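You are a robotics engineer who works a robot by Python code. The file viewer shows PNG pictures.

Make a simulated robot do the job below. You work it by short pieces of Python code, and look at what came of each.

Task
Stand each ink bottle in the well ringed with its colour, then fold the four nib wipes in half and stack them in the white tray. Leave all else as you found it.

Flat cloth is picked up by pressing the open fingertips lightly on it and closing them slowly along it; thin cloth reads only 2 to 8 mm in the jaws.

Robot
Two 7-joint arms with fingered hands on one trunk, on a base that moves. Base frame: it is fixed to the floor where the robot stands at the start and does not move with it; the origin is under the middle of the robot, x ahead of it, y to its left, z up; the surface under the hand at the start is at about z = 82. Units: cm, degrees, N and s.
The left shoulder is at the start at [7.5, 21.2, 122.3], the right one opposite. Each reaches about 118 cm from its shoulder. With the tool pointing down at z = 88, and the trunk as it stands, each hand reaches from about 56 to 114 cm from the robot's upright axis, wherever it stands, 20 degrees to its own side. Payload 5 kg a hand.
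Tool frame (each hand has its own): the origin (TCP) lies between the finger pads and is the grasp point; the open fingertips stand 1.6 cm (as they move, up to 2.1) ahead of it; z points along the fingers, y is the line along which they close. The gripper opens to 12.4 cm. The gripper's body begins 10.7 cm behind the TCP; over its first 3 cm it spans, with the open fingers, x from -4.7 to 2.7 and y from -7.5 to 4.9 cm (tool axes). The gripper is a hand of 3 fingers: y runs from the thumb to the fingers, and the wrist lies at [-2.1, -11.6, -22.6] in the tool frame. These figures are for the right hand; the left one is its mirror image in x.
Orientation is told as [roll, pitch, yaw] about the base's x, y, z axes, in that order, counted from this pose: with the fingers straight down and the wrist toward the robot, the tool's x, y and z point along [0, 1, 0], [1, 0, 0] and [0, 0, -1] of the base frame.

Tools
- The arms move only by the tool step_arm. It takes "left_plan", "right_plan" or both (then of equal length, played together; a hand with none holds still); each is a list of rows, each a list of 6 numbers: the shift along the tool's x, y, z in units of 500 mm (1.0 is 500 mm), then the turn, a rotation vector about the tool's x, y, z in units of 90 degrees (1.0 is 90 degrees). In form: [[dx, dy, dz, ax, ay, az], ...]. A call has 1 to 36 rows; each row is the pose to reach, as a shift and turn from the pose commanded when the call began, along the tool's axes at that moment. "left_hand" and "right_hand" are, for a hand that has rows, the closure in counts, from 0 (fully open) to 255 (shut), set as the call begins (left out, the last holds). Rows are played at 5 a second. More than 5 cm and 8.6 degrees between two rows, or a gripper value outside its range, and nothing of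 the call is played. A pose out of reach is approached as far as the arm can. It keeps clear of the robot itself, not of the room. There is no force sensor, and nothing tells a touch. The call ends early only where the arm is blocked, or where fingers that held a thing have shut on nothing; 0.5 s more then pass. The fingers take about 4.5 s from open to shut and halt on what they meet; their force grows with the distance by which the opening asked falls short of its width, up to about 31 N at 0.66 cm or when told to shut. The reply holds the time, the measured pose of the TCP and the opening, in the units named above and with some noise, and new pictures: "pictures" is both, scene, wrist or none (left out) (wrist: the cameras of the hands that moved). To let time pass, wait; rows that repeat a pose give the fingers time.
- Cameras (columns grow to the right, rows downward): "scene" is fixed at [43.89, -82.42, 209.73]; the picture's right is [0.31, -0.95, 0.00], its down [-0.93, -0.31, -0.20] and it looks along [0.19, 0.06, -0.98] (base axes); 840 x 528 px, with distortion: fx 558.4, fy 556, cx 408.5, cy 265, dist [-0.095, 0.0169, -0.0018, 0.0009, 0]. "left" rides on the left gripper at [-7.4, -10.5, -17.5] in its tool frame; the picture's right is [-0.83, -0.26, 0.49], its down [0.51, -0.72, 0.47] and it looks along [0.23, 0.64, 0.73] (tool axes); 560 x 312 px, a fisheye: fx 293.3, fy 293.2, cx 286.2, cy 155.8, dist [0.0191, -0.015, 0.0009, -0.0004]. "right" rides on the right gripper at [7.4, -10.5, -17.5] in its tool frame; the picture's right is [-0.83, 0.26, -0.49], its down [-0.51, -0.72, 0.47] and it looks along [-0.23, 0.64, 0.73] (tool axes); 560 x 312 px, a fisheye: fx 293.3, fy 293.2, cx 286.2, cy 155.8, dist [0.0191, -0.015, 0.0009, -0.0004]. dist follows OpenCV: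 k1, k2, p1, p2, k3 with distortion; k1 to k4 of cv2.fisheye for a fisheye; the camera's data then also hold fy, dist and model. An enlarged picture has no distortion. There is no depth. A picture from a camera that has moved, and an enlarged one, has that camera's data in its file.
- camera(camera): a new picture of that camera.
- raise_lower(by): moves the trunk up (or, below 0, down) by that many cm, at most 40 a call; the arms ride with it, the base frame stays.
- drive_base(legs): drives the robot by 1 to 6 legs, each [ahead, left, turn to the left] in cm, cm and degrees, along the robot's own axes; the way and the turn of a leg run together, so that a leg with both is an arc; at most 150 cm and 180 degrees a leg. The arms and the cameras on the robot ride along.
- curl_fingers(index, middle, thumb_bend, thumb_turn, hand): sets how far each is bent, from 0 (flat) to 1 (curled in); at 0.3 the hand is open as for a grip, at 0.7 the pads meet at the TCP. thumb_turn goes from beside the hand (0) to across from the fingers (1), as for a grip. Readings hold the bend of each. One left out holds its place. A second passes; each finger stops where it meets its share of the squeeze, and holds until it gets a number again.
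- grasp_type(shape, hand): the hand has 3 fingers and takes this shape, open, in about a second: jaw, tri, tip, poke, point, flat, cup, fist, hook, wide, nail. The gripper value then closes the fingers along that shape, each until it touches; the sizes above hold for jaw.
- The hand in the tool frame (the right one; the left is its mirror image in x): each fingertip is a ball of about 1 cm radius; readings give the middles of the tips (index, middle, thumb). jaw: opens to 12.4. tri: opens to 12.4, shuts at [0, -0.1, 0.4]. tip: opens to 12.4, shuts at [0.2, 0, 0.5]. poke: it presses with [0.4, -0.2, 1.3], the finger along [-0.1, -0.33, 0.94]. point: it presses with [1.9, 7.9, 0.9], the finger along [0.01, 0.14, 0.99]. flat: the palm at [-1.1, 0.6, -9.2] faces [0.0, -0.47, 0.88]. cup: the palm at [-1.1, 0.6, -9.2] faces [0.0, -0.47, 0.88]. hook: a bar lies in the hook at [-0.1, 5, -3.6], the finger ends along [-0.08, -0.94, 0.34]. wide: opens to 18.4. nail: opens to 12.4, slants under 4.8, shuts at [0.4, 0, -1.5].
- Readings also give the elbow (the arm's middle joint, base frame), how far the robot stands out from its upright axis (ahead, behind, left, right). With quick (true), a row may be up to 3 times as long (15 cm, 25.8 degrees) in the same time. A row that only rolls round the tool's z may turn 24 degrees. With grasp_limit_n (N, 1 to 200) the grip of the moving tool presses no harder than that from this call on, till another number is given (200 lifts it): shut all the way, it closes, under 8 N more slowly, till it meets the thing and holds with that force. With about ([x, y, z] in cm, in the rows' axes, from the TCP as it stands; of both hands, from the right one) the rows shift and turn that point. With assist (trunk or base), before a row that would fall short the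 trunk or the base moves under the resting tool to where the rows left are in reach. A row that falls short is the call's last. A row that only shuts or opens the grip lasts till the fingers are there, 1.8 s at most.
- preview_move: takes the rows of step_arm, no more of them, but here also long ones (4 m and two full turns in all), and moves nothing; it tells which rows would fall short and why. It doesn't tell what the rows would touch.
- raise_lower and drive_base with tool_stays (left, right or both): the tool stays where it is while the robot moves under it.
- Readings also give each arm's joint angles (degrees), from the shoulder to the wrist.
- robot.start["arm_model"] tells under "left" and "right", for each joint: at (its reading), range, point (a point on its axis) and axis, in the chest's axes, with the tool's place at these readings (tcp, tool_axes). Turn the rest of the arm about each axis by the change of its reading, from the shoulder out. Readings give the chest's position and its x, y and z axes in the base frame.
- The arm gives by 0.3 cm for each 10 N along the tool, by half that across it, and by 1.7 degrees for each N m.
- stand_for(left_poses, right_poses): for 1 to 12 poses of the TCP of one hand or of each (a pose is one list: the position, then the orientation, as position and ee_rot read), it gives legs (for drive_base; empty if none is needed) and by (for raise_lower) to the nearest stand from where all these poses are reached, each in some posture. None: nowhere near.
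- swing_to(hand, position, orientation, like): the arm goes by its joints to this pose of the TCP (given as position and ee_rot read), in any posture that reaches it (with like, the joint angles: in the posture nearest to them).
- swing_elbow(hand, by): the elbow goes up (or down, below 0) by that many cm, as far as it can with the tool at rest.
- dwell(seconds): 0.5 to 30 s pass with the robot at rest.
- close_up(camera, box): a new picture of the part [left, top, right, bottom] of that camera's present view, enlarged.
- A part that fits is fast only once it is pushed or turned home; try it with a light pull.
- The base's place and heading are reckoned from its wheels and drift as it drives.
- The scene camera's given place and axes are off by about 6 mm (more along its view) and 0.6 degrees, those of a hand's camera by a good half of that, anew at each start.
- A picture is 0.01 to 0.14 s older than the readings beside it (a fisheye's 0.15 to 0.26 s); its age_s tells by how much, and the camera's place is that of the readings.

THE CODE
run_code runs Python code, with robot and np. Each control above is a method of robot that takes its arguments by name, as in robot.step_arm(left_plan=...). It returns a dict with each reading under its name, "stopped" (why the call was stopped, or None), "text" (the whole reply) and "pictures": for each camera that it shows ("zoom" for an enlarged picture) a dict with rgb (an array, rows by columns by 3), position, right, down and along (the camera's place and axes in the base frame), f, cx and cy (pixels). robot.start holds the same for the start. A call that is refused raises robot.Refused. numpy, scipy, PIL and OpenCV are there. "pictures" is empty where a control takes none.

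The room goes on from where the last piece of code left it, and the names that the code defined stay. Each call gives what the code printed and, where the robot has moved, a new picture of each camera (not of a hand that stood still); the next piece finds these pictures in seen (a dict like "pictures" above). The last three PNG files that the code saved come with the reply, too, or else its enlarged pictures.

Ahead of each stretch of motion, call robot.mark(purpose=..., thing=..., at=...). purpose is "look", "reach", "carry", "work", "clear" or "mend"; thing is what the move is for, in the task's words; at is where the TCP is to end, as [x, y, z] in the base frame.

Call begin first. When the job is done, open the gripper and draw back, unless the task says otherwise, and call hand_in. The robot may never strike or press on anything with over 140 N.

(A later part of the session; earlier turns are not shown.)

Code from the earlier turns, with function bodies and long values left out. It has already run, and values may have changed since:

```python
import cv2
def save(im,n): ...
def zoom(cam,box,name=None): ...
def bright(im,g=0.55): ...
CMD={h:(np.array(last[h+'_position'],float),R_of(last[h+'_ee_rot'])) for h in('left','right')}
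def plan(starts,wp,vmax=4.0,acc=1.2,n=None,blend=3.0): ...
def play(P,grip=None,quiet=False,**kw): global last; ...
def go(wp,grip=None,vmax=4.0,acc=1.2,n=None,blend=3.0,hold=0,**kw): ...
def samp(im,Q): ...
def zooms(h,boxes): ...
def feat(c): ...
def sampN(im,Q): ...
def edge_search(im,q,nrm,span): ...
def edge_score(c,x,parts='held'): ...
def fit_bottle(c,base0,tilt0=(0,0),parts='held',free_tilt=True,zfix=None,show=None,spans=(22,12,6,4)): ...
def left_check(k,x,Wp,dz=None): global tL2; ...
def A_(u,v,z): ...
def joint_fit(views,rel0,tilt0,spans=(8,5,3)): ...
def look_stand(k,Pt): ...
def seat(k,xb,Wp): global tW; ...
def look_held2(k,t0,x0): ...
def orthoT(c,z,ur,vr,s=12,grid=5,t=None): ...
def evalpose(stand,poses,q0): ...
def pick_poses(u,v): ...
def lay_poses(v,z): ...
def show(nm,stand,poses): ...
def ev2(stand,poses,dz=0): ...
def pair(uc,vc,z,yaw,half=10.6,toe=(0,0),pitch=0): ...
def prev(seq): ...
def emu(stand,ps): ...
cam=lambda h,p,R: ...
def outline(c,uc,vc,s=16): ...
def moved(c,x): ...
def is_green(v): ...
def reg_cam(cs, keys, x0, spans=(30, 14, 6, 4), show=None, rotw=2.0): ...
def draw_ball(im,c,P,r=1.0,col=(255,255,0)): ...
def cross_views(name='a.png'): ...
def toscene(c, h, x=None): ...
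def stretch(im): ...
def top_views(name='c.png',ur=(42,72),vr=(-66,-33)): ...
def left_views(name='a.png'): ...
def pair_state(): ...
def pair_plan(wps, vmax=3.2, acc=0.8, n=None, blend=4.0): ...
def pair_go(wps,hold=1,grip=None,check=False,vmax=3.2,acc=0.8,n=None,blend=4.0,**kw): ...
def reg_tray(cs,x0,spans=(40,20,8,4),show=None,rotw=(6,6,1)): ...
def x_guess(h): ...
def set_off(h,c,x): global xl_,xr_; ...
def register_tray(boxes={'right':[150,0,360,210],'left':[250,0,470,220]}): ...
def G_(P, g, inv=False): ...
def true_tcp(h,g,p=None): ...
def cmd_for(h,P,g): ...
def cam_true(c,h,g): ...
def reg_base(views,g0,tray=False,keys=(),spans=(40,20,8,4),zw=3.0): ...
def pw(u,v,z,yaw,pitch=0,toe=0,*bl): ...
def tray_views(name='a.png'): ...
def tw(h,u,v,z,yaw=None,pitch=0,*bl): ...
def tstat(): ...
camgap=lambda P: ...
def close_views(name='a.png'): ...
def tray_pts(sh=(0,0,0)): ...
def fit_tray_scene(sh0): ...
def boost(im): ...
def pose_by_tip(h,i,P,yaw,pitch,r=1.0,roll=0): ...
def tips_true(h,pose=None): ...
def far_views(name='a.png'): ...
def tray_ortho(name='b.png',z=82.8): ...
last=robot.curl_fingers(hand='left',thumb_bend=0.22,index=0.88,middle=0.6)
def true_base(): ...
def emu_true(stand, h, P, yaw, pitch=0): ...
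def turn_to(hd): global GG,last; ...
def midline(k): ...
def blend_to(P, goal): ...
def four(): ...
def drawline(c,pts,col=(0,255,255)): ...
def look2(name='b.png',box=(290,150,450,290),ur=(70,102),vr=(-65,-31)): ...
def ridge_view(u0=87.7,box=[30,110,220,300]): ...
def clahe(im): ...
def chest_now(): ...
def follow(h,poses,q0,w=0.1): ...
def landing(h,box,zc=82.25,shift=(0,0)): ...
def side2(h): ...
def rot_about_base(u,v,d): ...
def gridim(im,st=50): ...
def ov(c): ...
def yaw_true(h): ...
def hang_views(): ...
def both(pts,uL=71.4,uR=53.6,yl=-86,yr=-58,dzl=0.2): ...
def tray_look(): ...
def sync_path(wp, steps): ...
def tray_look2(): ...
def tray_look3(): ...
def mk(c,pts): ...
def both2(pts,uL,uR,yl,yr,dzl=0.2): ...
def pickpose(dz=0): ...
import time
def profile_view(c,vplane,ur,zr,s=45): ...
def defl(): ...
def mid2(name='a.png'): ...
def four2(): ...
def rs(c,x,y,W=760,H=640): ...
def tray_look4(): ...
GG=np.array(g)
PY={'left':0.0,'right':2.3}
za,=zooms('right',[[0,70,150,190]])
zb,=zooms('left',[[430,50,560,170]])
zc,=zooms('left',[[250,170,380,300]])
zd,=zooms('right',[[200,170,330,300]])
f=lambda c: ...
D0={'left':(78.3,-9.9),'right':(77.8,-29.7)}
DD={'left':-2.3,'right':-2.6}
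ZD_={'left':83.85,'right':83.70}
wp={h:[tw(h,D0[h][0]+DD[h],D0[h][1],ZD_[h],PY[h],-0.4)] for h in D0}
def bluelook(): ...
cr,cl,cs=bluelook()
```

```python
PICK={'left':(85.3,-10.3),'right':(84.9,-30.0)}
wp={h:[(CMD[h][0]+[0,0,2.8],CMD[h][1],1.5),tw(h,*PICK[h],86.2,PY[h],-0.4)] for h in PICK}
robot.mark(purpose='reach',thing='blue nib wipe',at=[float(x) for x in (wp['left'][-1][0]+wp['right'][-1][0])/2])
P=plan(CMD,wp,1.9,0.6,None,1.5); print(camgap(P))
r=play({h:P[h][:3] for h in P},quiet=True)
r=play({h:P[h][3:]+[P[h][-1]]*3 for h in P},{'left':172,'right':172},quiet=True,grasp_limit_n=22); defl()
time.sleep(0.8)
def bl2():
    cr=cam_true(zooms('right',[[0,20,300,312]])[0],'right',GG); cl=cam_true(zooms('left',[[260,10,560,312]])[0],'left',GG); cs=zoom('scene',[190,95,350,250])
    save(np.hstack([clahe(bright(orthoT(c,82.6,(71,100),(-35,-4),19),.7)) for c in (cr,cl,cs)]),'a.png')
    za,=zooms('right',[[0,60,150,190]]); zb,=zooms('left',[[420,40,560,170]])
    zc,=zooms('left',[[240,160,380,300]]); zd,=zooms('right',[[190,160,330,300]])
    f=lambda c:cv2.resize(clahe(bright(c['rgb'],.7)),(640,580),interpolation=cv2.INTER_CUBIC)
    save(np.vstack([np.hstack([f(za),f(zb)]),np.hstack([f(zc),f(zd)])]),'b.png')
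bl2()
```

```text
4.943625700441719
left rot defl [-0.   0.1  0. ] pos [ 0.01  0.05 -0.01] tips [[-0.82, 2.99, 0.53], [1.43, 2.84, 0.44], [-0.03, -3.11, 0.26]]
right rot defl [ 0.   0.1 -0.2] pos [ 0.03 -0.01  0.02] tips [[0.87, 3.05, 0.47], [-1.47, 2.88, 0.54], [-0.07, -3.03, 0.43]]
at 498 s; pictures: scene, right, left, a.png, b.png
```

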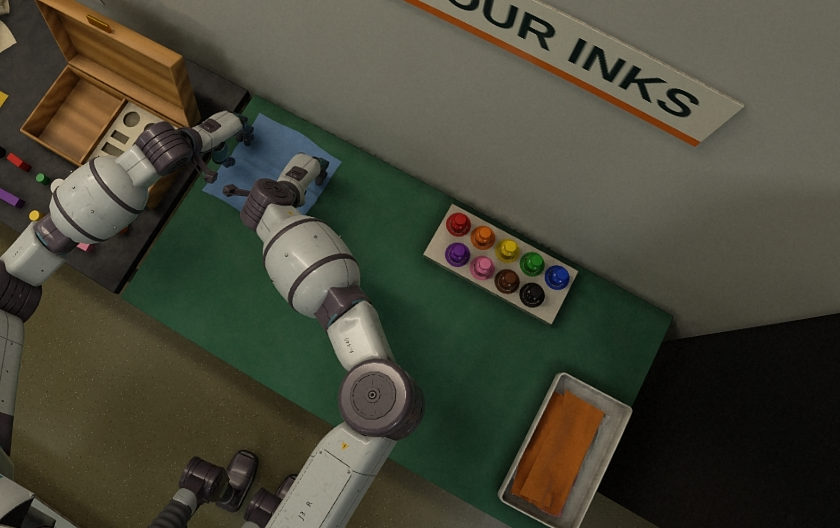

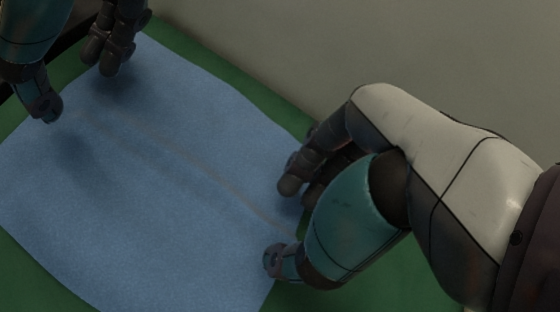

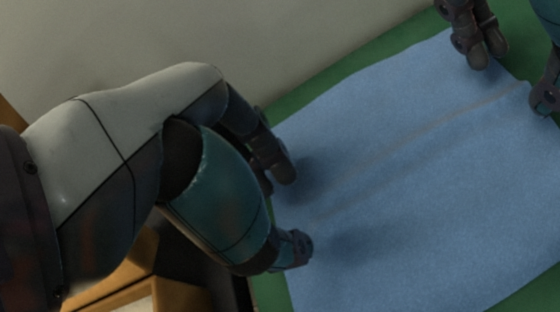

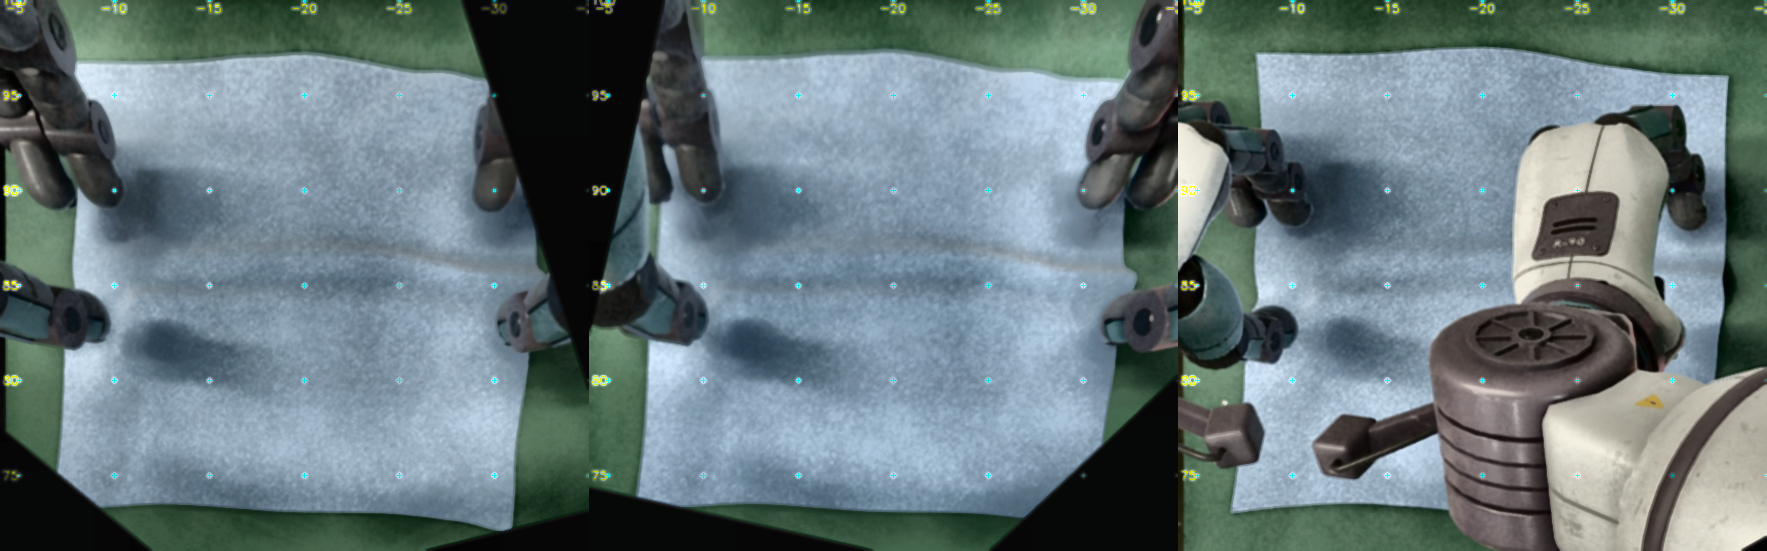

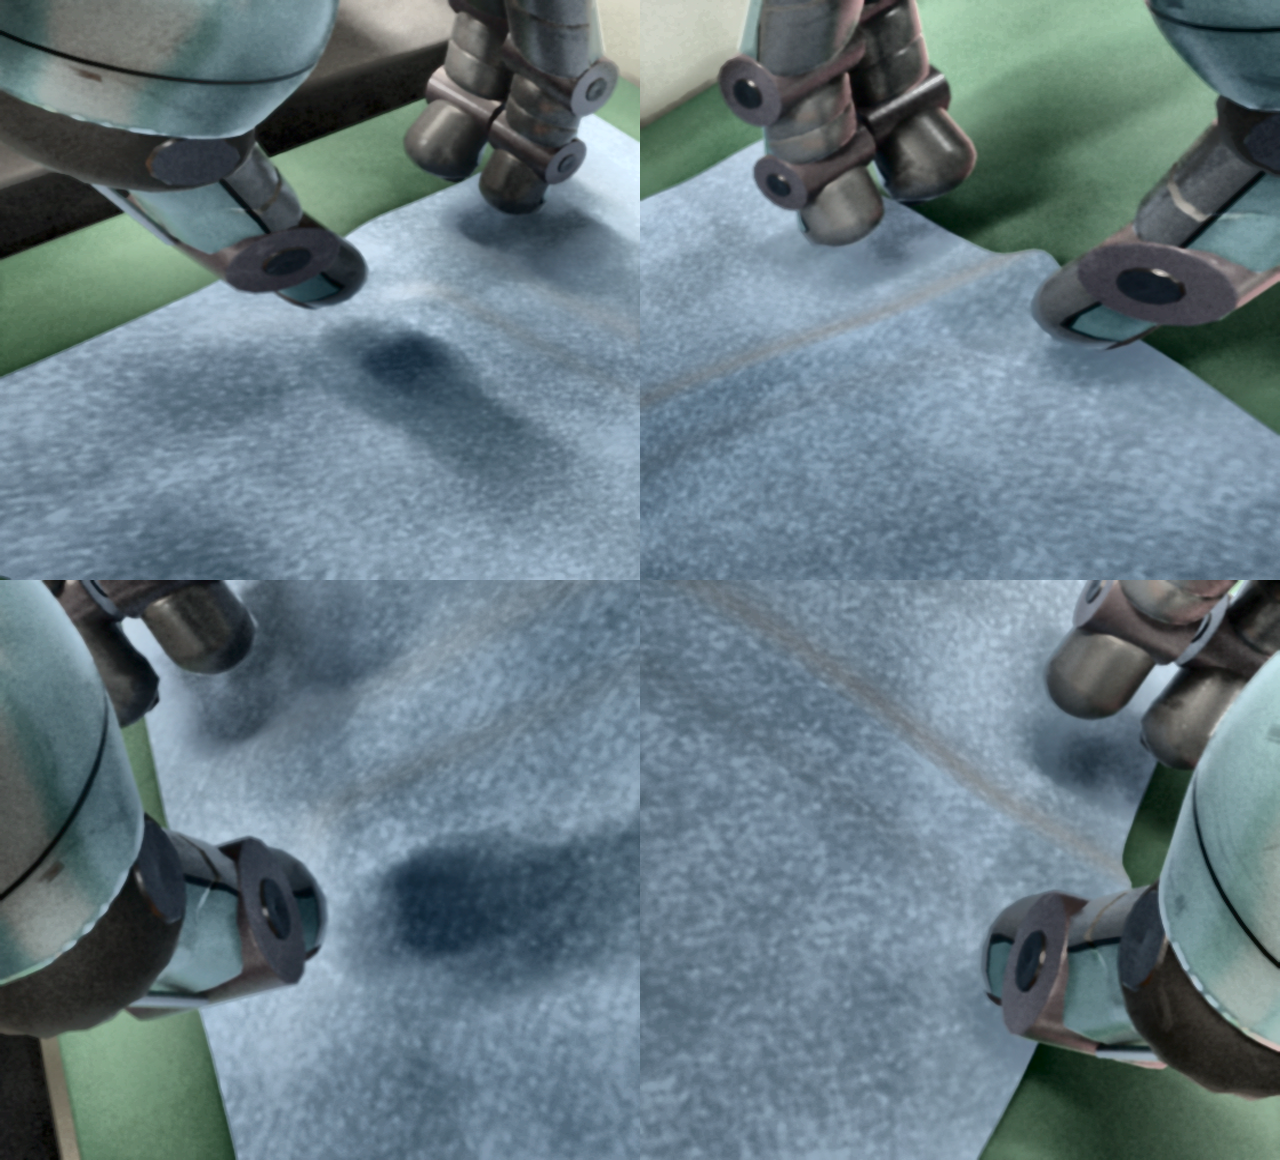

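```python
PICK={'left':(85.4,-10.4),'right':(85.1,-30.05)}; ZP={'left':83.87,'right':83.72}; PP={'left':-0.5,'right':-0.5}
robot.mark(purpose='reach',thing='blue nib wipe',at=[float(x) for x in (pickpose()['left'][0][0]+pickpose()['right'][0][0])/2])
r=go(pickpose(),vmax=0.8,acc=0.35,hold=1,quiet=True); defl()
time.sleep(0.4); four2(); mid2()
```

```text
left rot defl [-0. -0.  0.] pos [-0.02 -0.01 -0.23] tips [[-0.91, 3.05, 0.48], [1.43, 2.84, 0.44], [-0.03, -3.11, 0.26]]
right rot defl [ 0.1  0.1 -0.2] pos [ 0.   -0.07 -0.26] tips [[0.87, 3.05, 0.47], [-1.52, 3.03, 0.5], [-0.07, -3.03, 0.43]]
at 499 s; pictures: scene, right, left, b.png, a.png
```

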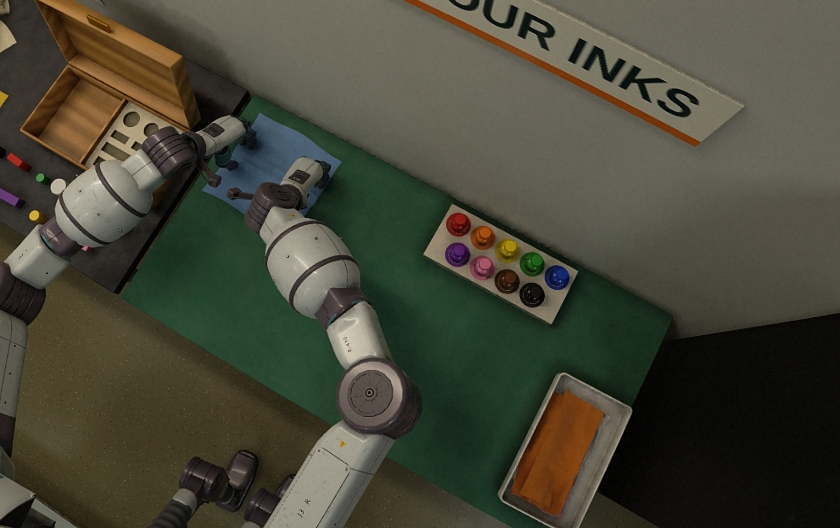

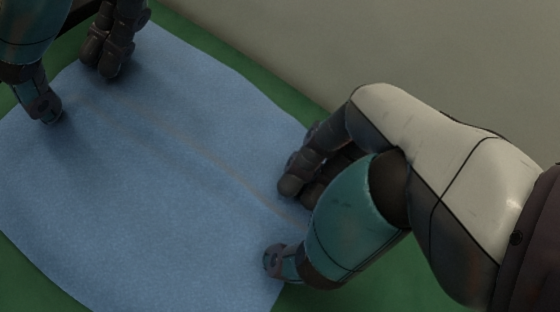

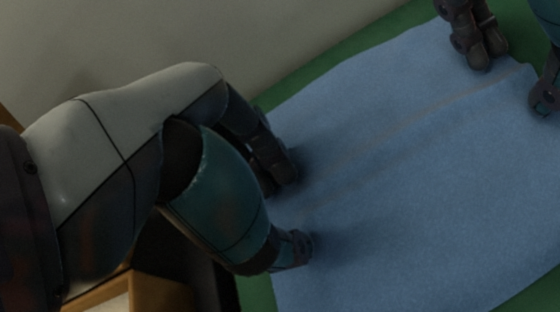

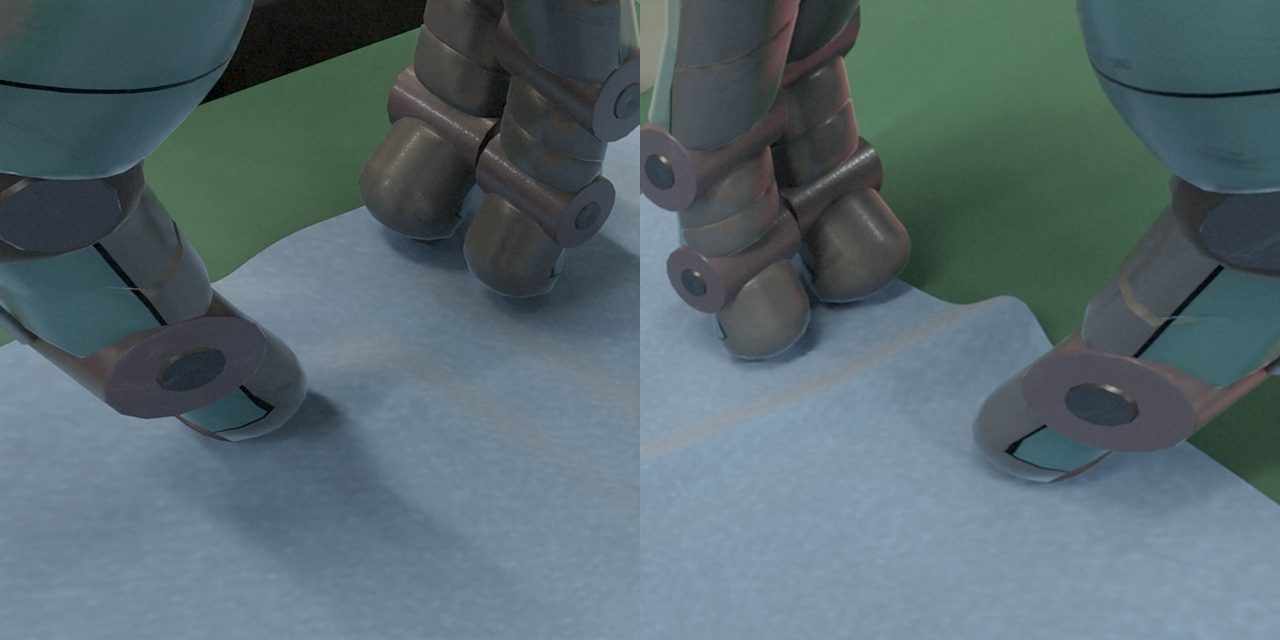

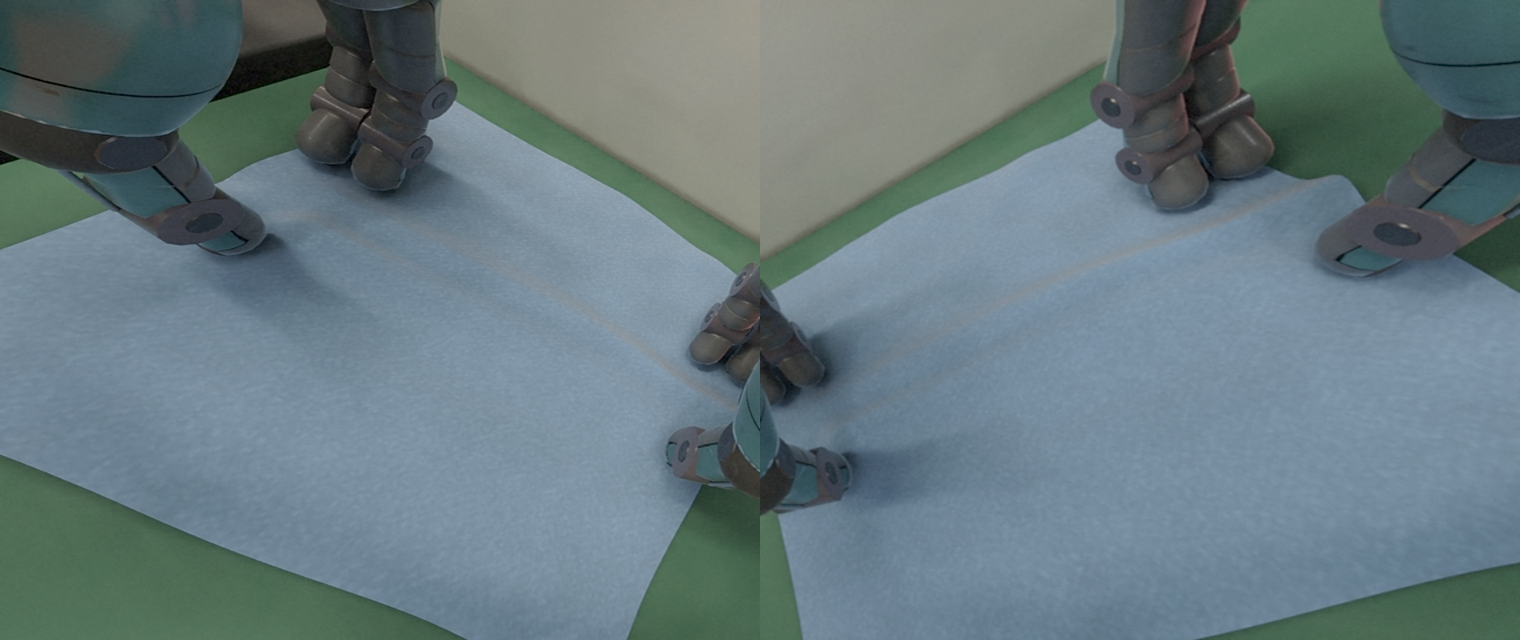

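```python
robot.mark(purpose='work',thing='blue nib wipe',at=[float(x) for x in (CMD['left'][0]+CMD['right'][0])/2])
r=go(pickpose(),grip={'left':204,'right':204},n=1,hold=5,grasp_limit_n=7,quiet=True); defl()
time.sleep(1.0); four2(); mid2()
```

```text
left rot defl [-0.1  0.1  0. ] pos [-0.05  0.05 -0.18] tips [[-0.85, 1.84, 0.48], [1.5, 1.9, 0.41], [-0.11, -1.79, 0.27]]
right rot defl [-0.1  0.1 -0.3] pos [-0.    0.01 -0.18] tips [[0.96, 1.6, 0.36], [-1.5, 2.09, 0.41], [0.13, -1.94, 0.24]]
at 502 s; pictures: scene, right, left, b.png, a.png
```

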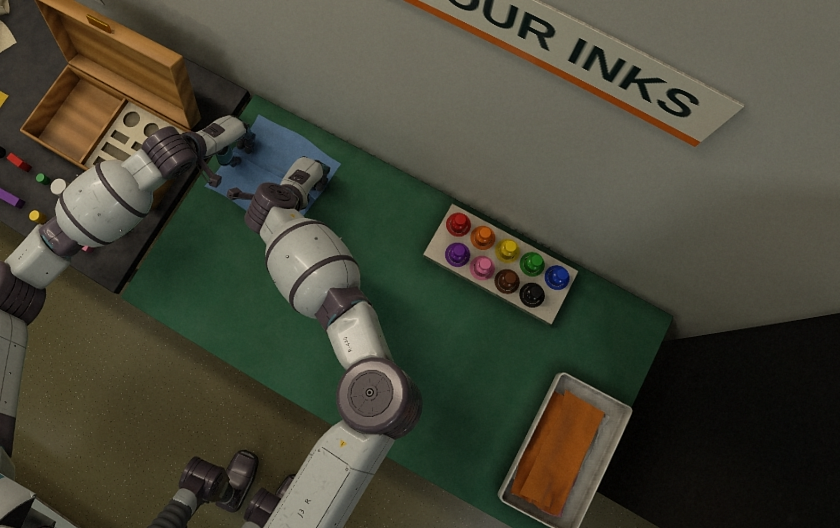

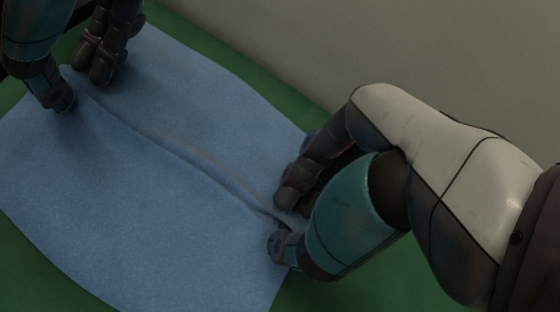

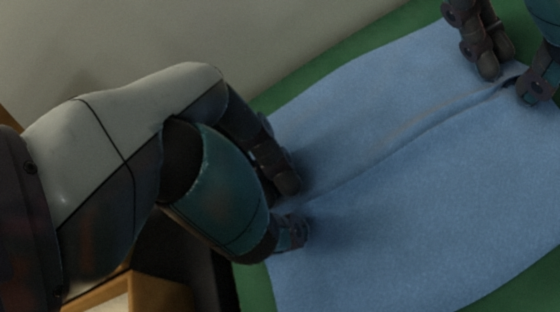

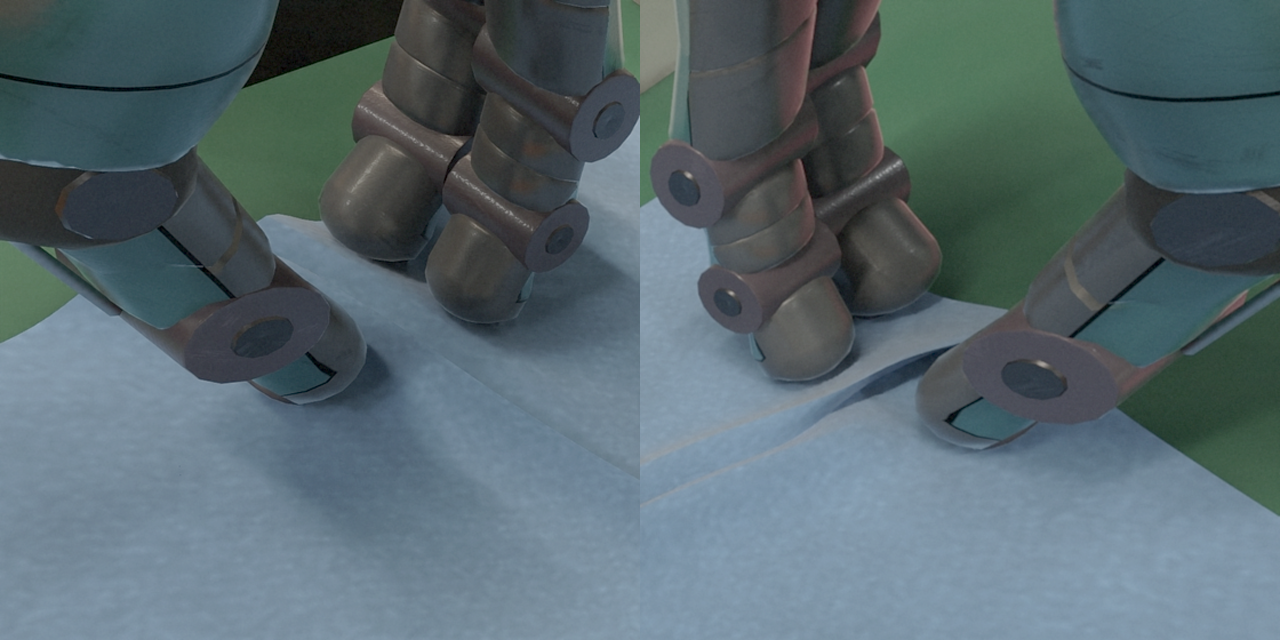

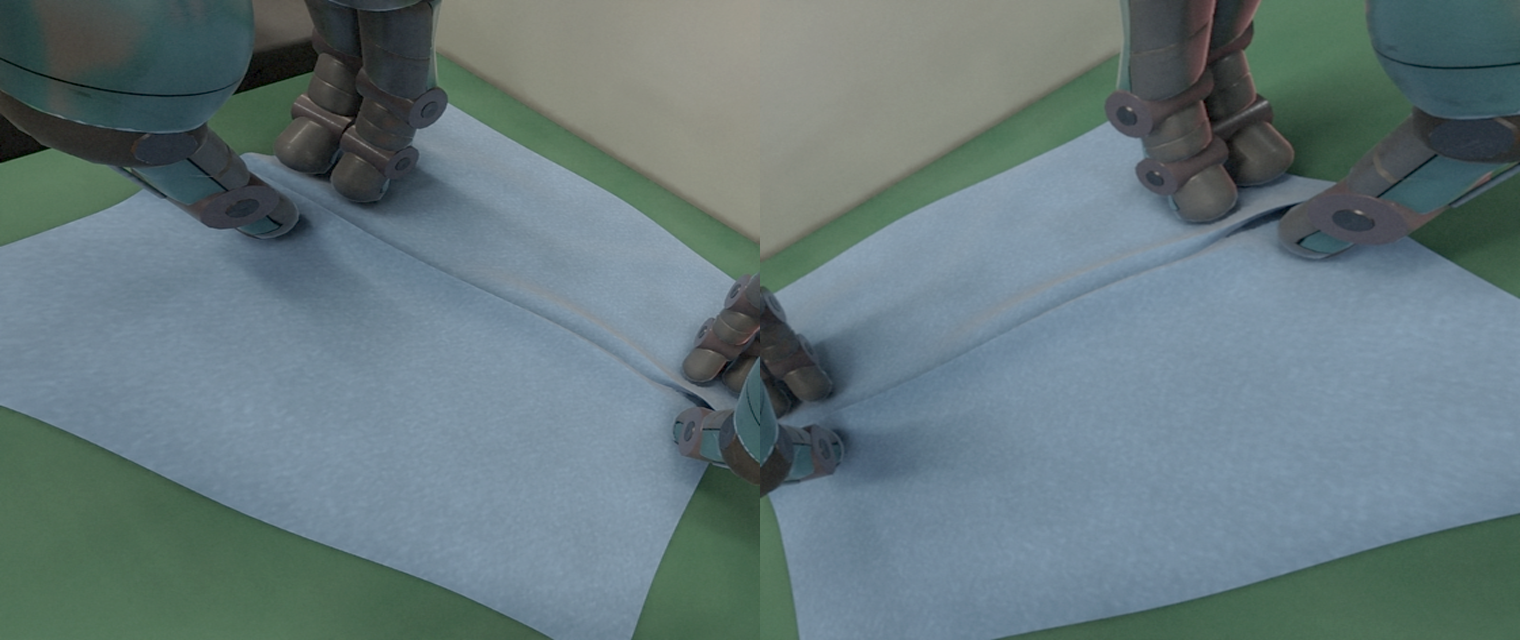

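```python
za,=zooms('right',[[40,50,120,130]]); zb,=zooms('left',[[470,40,550,120]])
zs1=zoom('scene',[205,120,260,175]); zs2=zoom('scene',[290,150,345,205])
zc,=zooms('left',[[250,165,340,255]]); zd,=zooms('right',[[240,175,330,265]])
f=lambda c:cv2.resize(clahe(bright(c['rgb'],.7)),(520,520),interpolation=cv2.INTER_CUBIC)
save(np.vstack([np.hstack([f(za),f(zc),f(zs1)]),np.hstack([f(zb),f(zd),f(zs2)])]),'a.png')
cs=zoom('scene',[190,95,350,250]); cr=cam_true(zooms('right',[[0,20,300,312]])[0],'right',GG); cl=cam_true(zooms('left',[[260,10,560,312]])[0],'left',GG)
save(np.hstack([clahe(bright(orthoT(c,82.2,(71,100),(-35,-4),19),.7)) for c in (cr,cl,cs)]),'b.png')
```

```text
at 502 s; pictures: a.png, b.png
```

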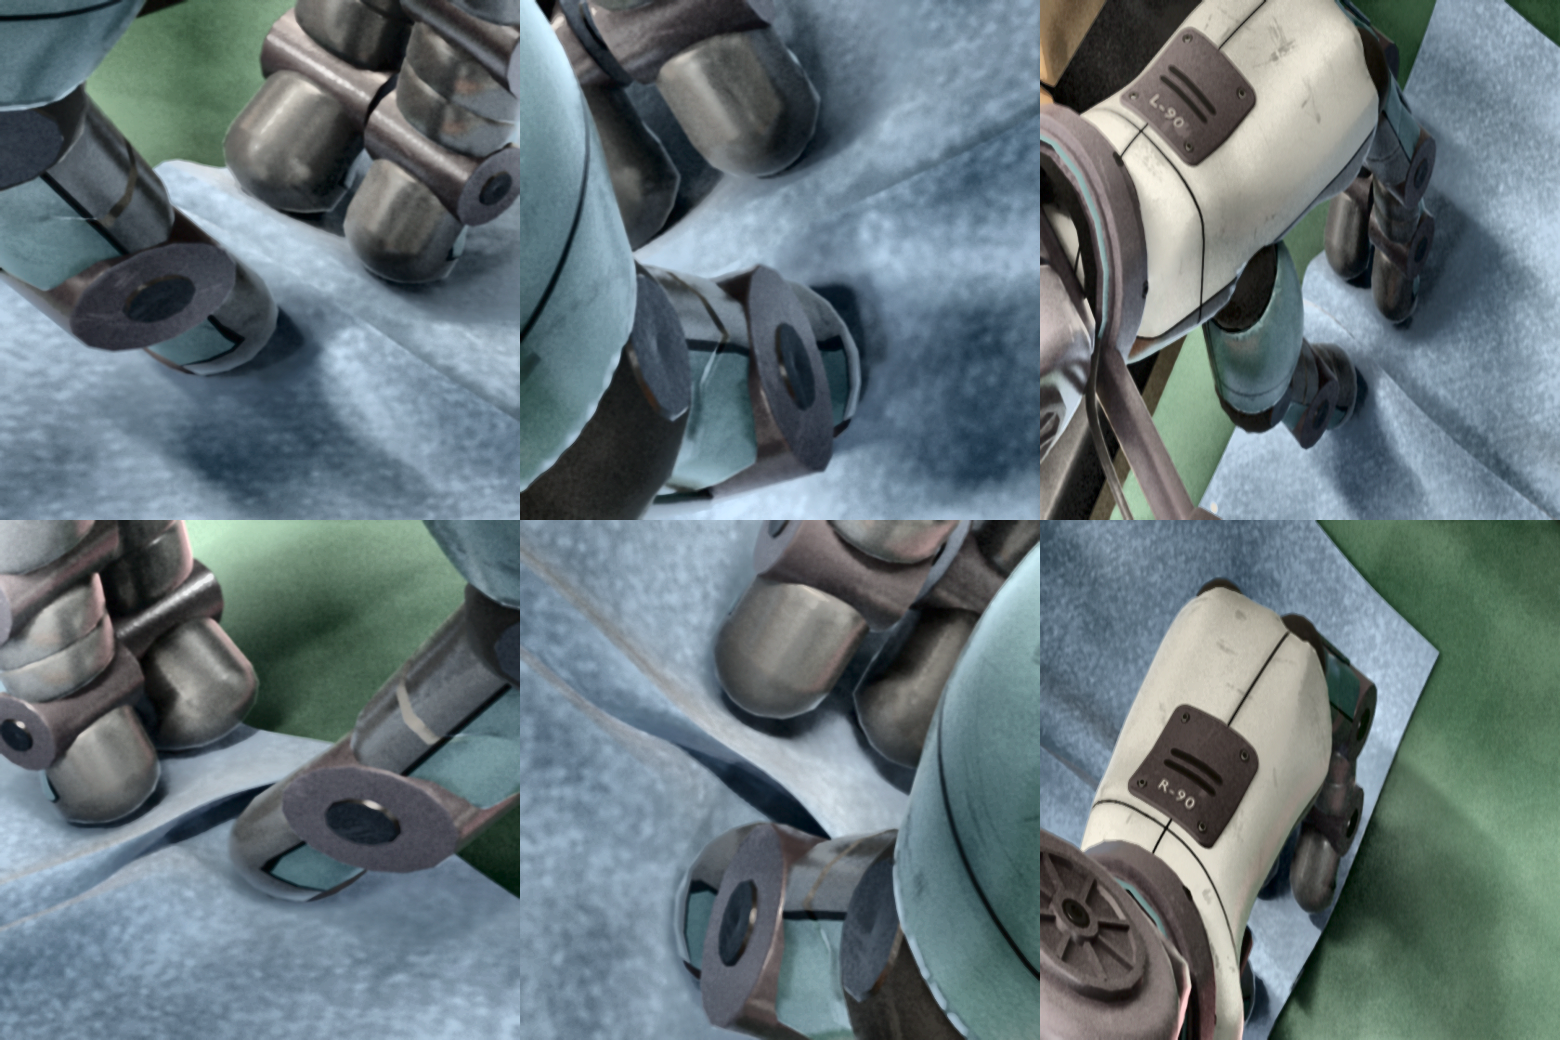

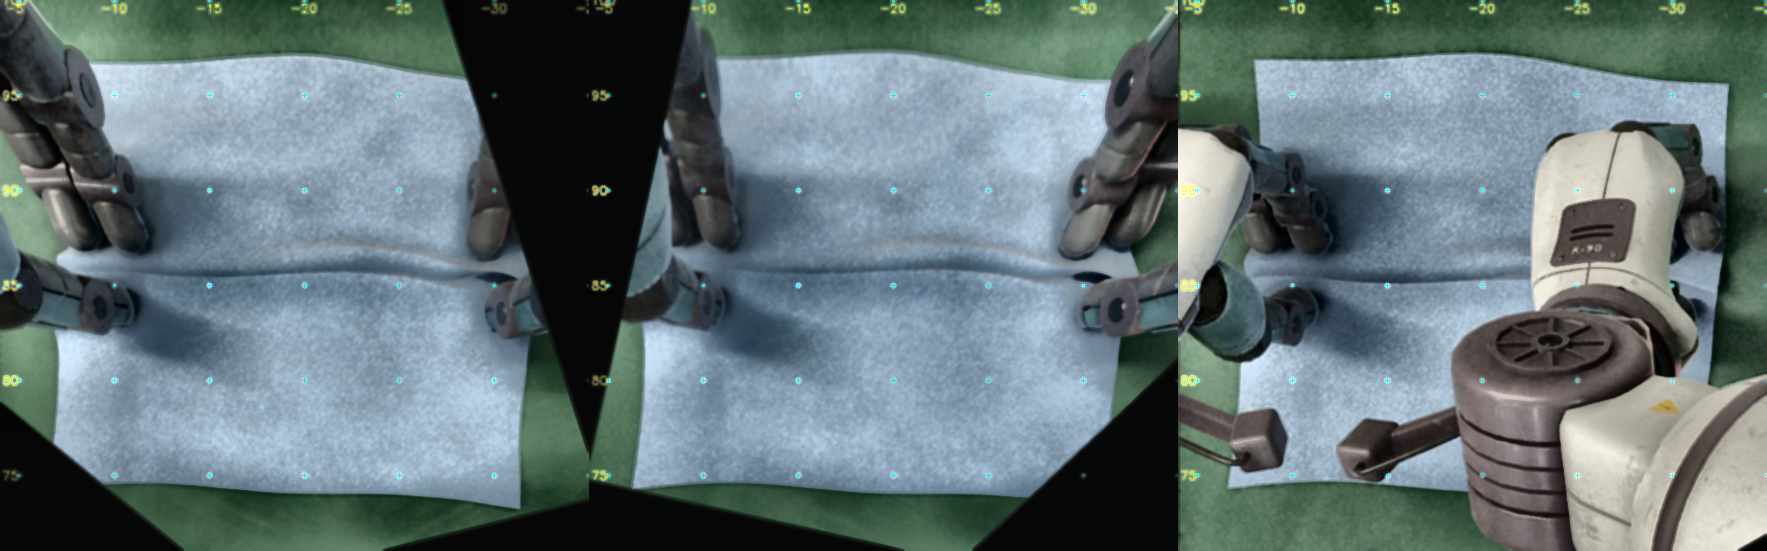

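```python
ZP={'left':83.80,'right':83.65}; PP={'left':-0.35,'right':-0.4}
r=go(pickpose(),grip={'left':222,'right':222},n=1,hold=4,grasp_limit_n=7,quiet=True); defl()
time.sleep(1.0)
def six():
    za,=zooms('right',[[40,55,120,135]]); zb,=zooms('left',[[470,40,550,120]])
    zc,=zooms('left',[[250,165,340,255]]); zd,=zooms('right',[[240,175,330,265]])
    f=lambda c:cv2.resize(clahe(bright(c['rgb'],.7)),(560,560),interpolation=cv2.INTER_CUBIC)
    save(np.vstack([np.hstack([f(za),f(zc)]),np.hstack([f(zb),f(zd)])]),'b.png')
six(); mid2()
```

```text
left rot defl [-0.35  0.1   0.  ] pos [-0.03  0.04 -0.19] tips [[-0.98, 1.45, 0.41], [1.45, 1.52, 0.38], [-0.07, -1.44, 0.22]]
right rot defl [-0.3  0.  -0.3] pos [-0.02  0.08 -0.22] tips [[0.85, 1.11, 0.32], [-1.51, 1.85, 0.39], [0.05, -1.41, 0.07]]
at 504 s; pictures: scene, right, left, b.png, a.png
```

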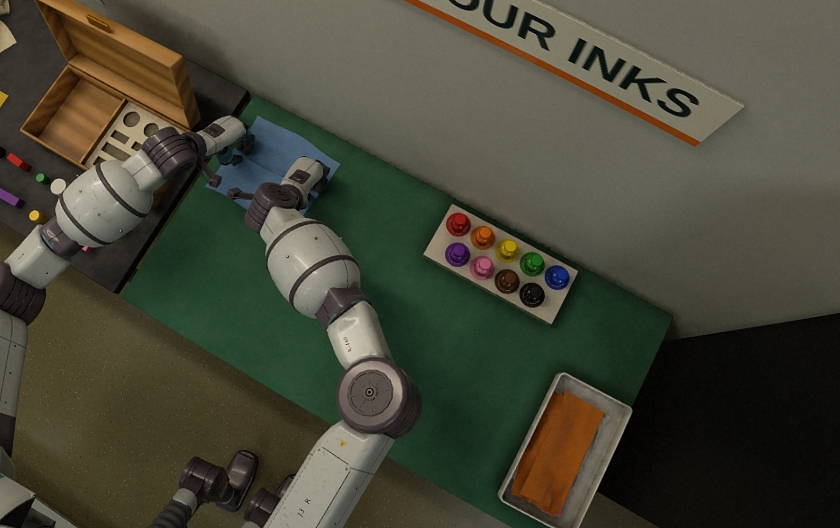

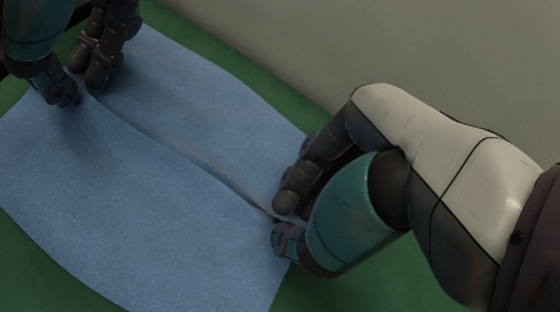

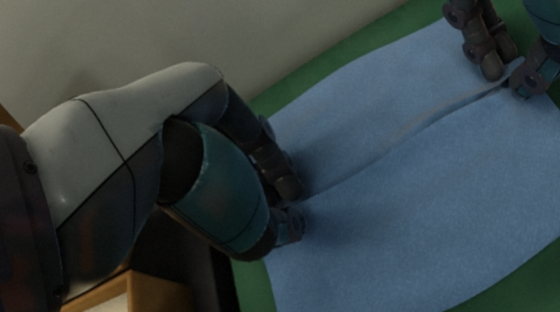

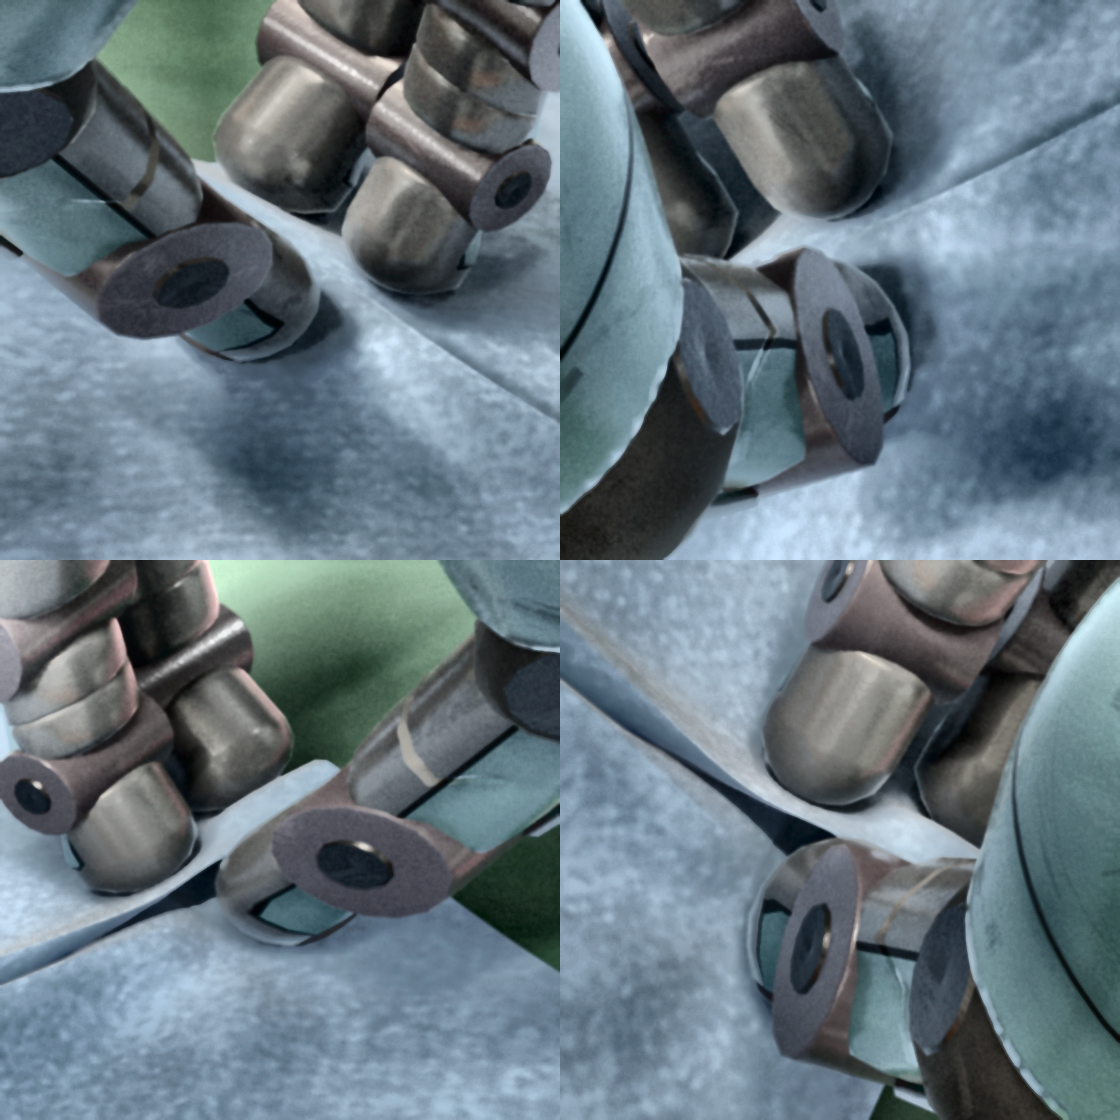

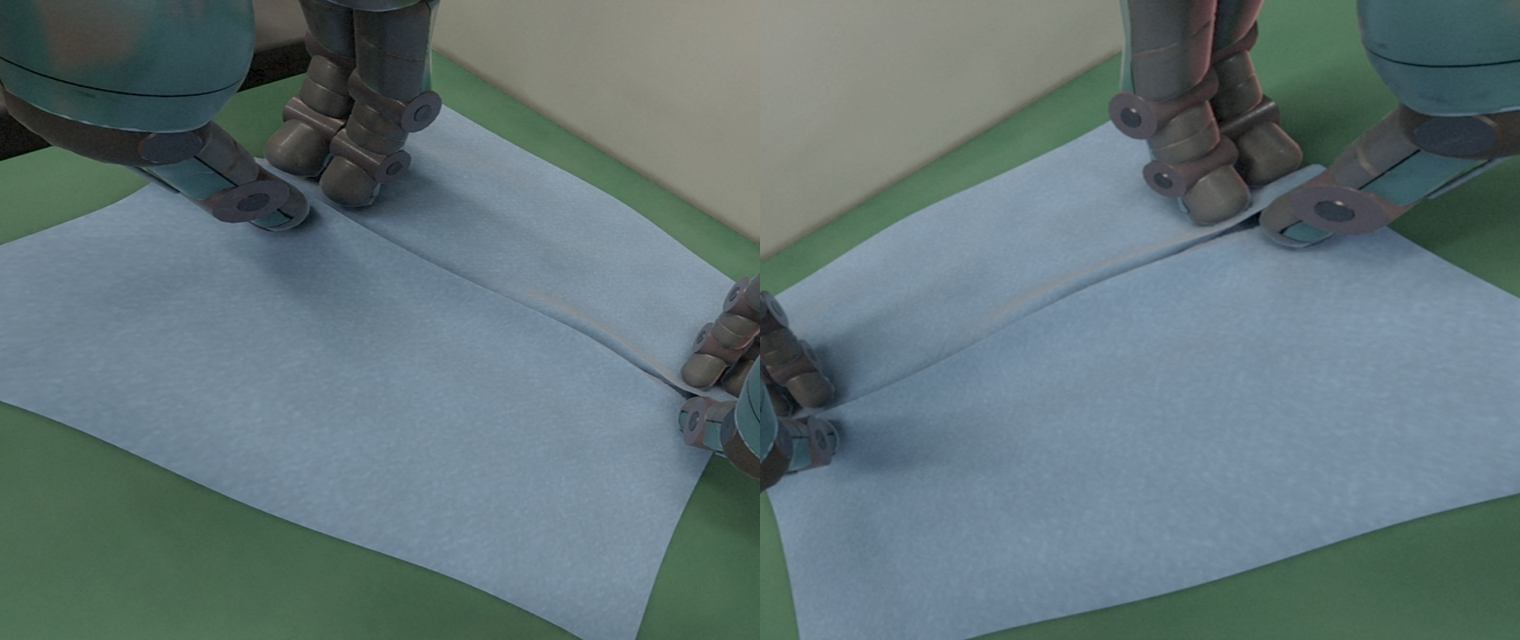

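```python
robot.mark(purpose='work',thing='blue nib wipe',at=[float(x) for x in (CMD['left'][0]+CMD['right'][0])/2+[0,0,1.2]])
r=go(pickpose(1.1),n=2,hold=0,quiet=True)
r=go(pickpose(1.3),grip={'left':180,'right':180},n=1,hold=3,grasp_limit_n=16,quiet=True); defl()
time.sleep(1.0); four2(); mid2()
```

```text
left rot defl [-0.05  0.1   0.  ] pos [-0.06 -0.    0.02] tips [[-0.92, 2.84, 0.45], [1.51, 2.8, 0.46], [-0.03, -2.89, 0.4]]
right rot defl [ 0.   0.1 -0.2] pos [-0.02 -0.02  0.03] tips [[0.93, 2.8, 0.49], [-1.6, 2.7, 0.55], [-0.13, -2.79, 0.33]]
at 506 s; pictures: scene, right, left, b.png, a.png
```

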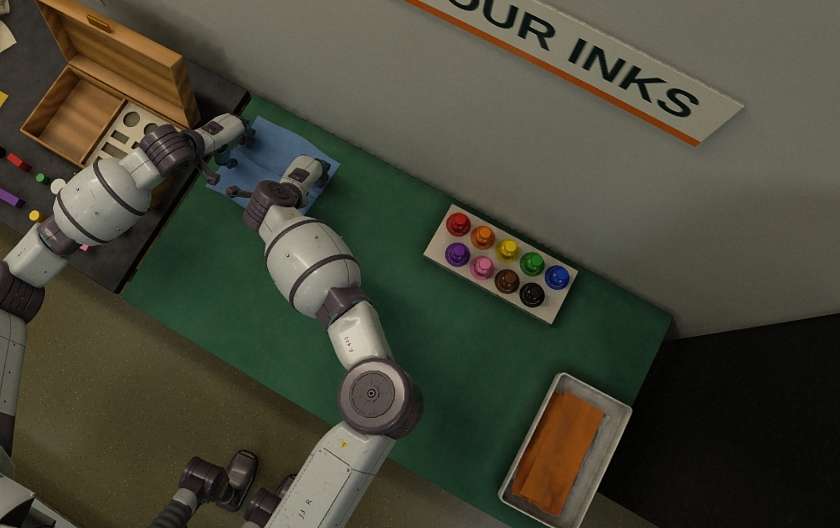

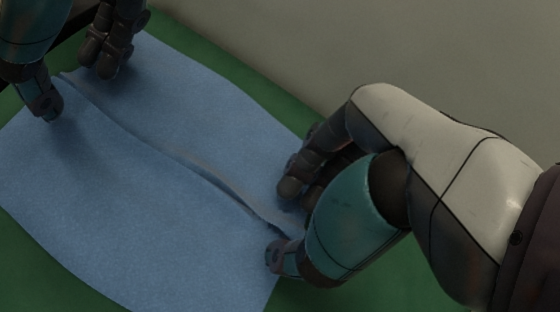

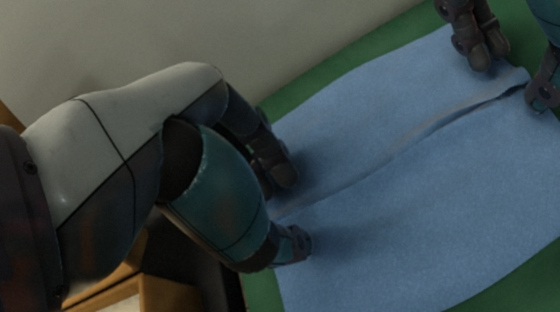

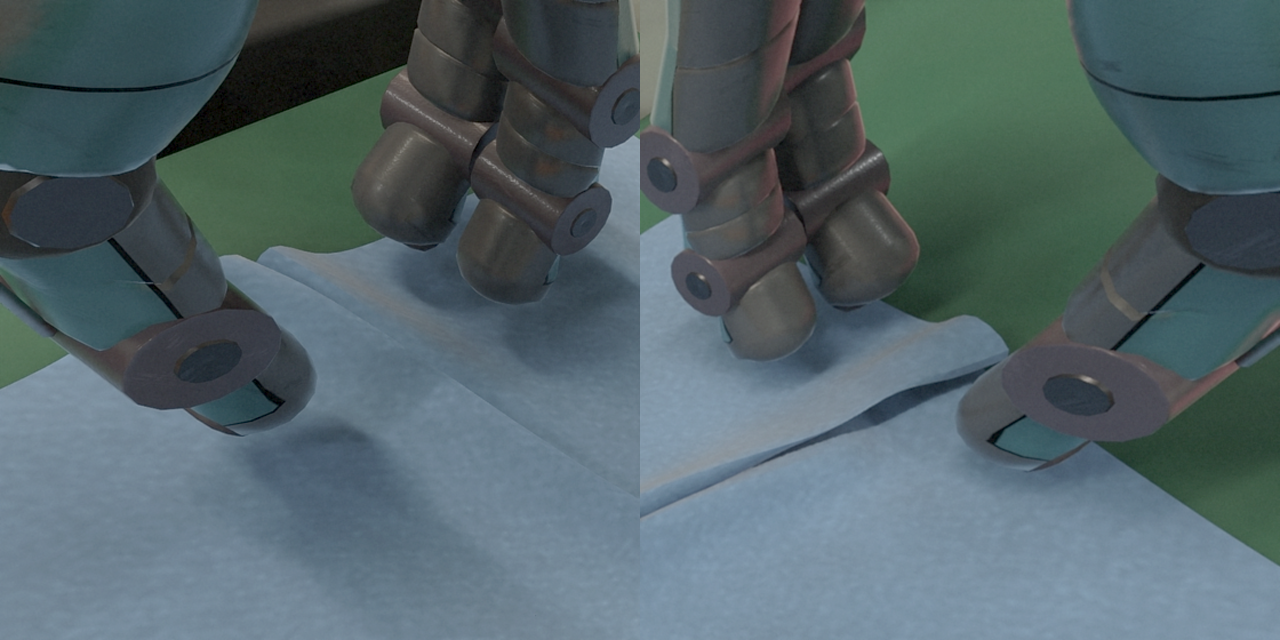

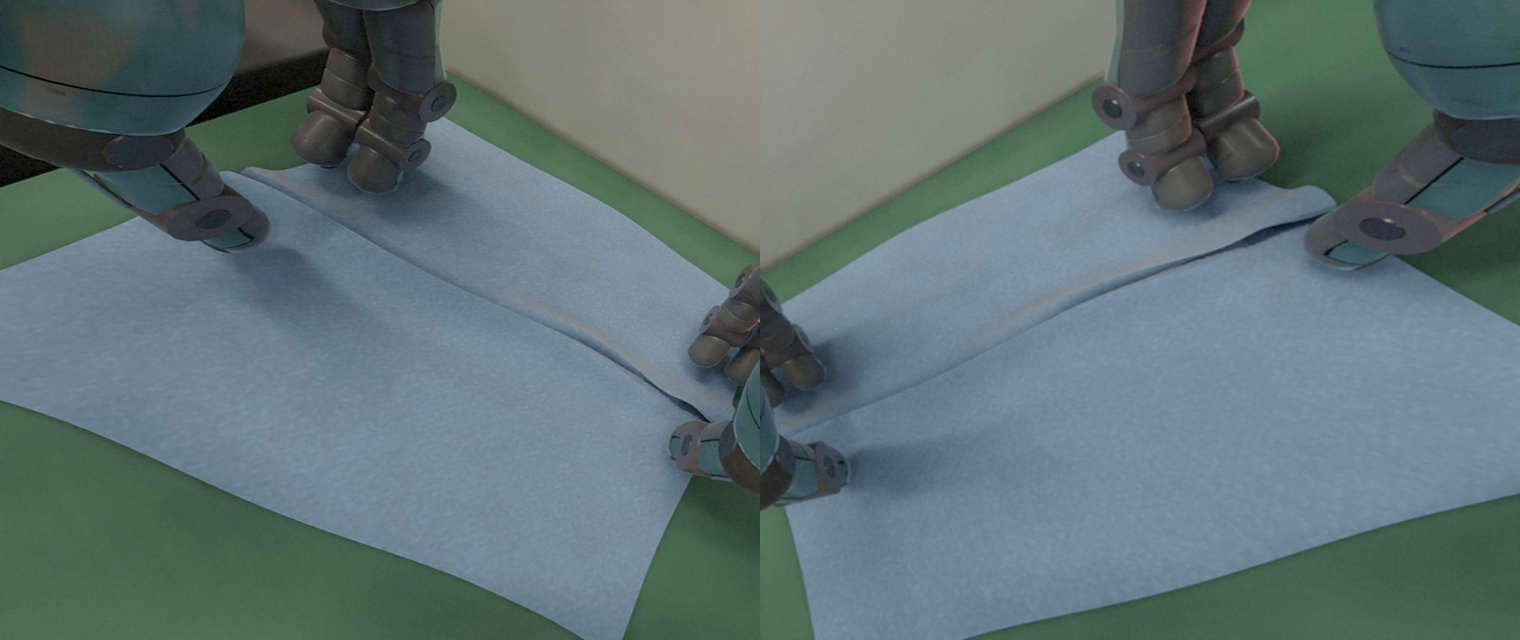

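```python
ZP={'left':83.76,'right':83.62}; PP={'left':-0.5,'right':-0.5}; PICK={'left':(85.45,-10.4),'right':(85.05,-30.05)}
robot.mark(purpose='work',thing='blue nib wipe',at=[float(x) for x in (pickpose()['left'][0][0]+pickpose()['right'][0][0])/2])
r=go(pickpose(),vmax=0.6,acc=0.3,hold=0,quiet=True); defl()
r=go(pickpose(),grip={'left':255,'right':255},n=1,hold=7,grasp_limit_n=14,quiet=True); defl()
print({k:last[k] for k in last if 'bend' in k or 'width' in k})
time.sleep(0.8); six(); mid2()
```

```text
left rot defl [0.1 0.1 0. ] pos [-0.06 -0.05 -0.35] tips [[-0.92, 2.84, 0.45], [1.51, 2.8, 0.46], [0.15, -2.89, 0.27]]
right rot defl [ 0.1  0.2 -0.3] pos [-0.01 -0.04 -0.38] tips [[0.93, 2.8, 0.49], [-1.61, 2.84, 0.51], [-0.13, -2.79, 0.33]]
left rot defl [ 0.  -0.1  0. ] pos [-0.19 -0.07 -0.45] tips [[-0.93, 0.35, 0.48], [1.58, 1.85, 0.25], [0.1, -1.24, 0.49]]
right rot defl [-0.1  0.1 -0.2] pos [ 0.02 -0.09 -0.35] tips [[0.84, 0.58, 0.39], [-1.61, 0.19, 0.49], [0.02, -1.35, 0.32]]
{'left_grip_width': 0.0, 'left_bend': [0.69, 0.65, 0.7, 1.0], 'right_grip_width': 0.06, 'right_bend': [0.71, 0.72, 0.67, 1.0]}
at 511 s; pictures: scene, right, left, b.png, a.png
```

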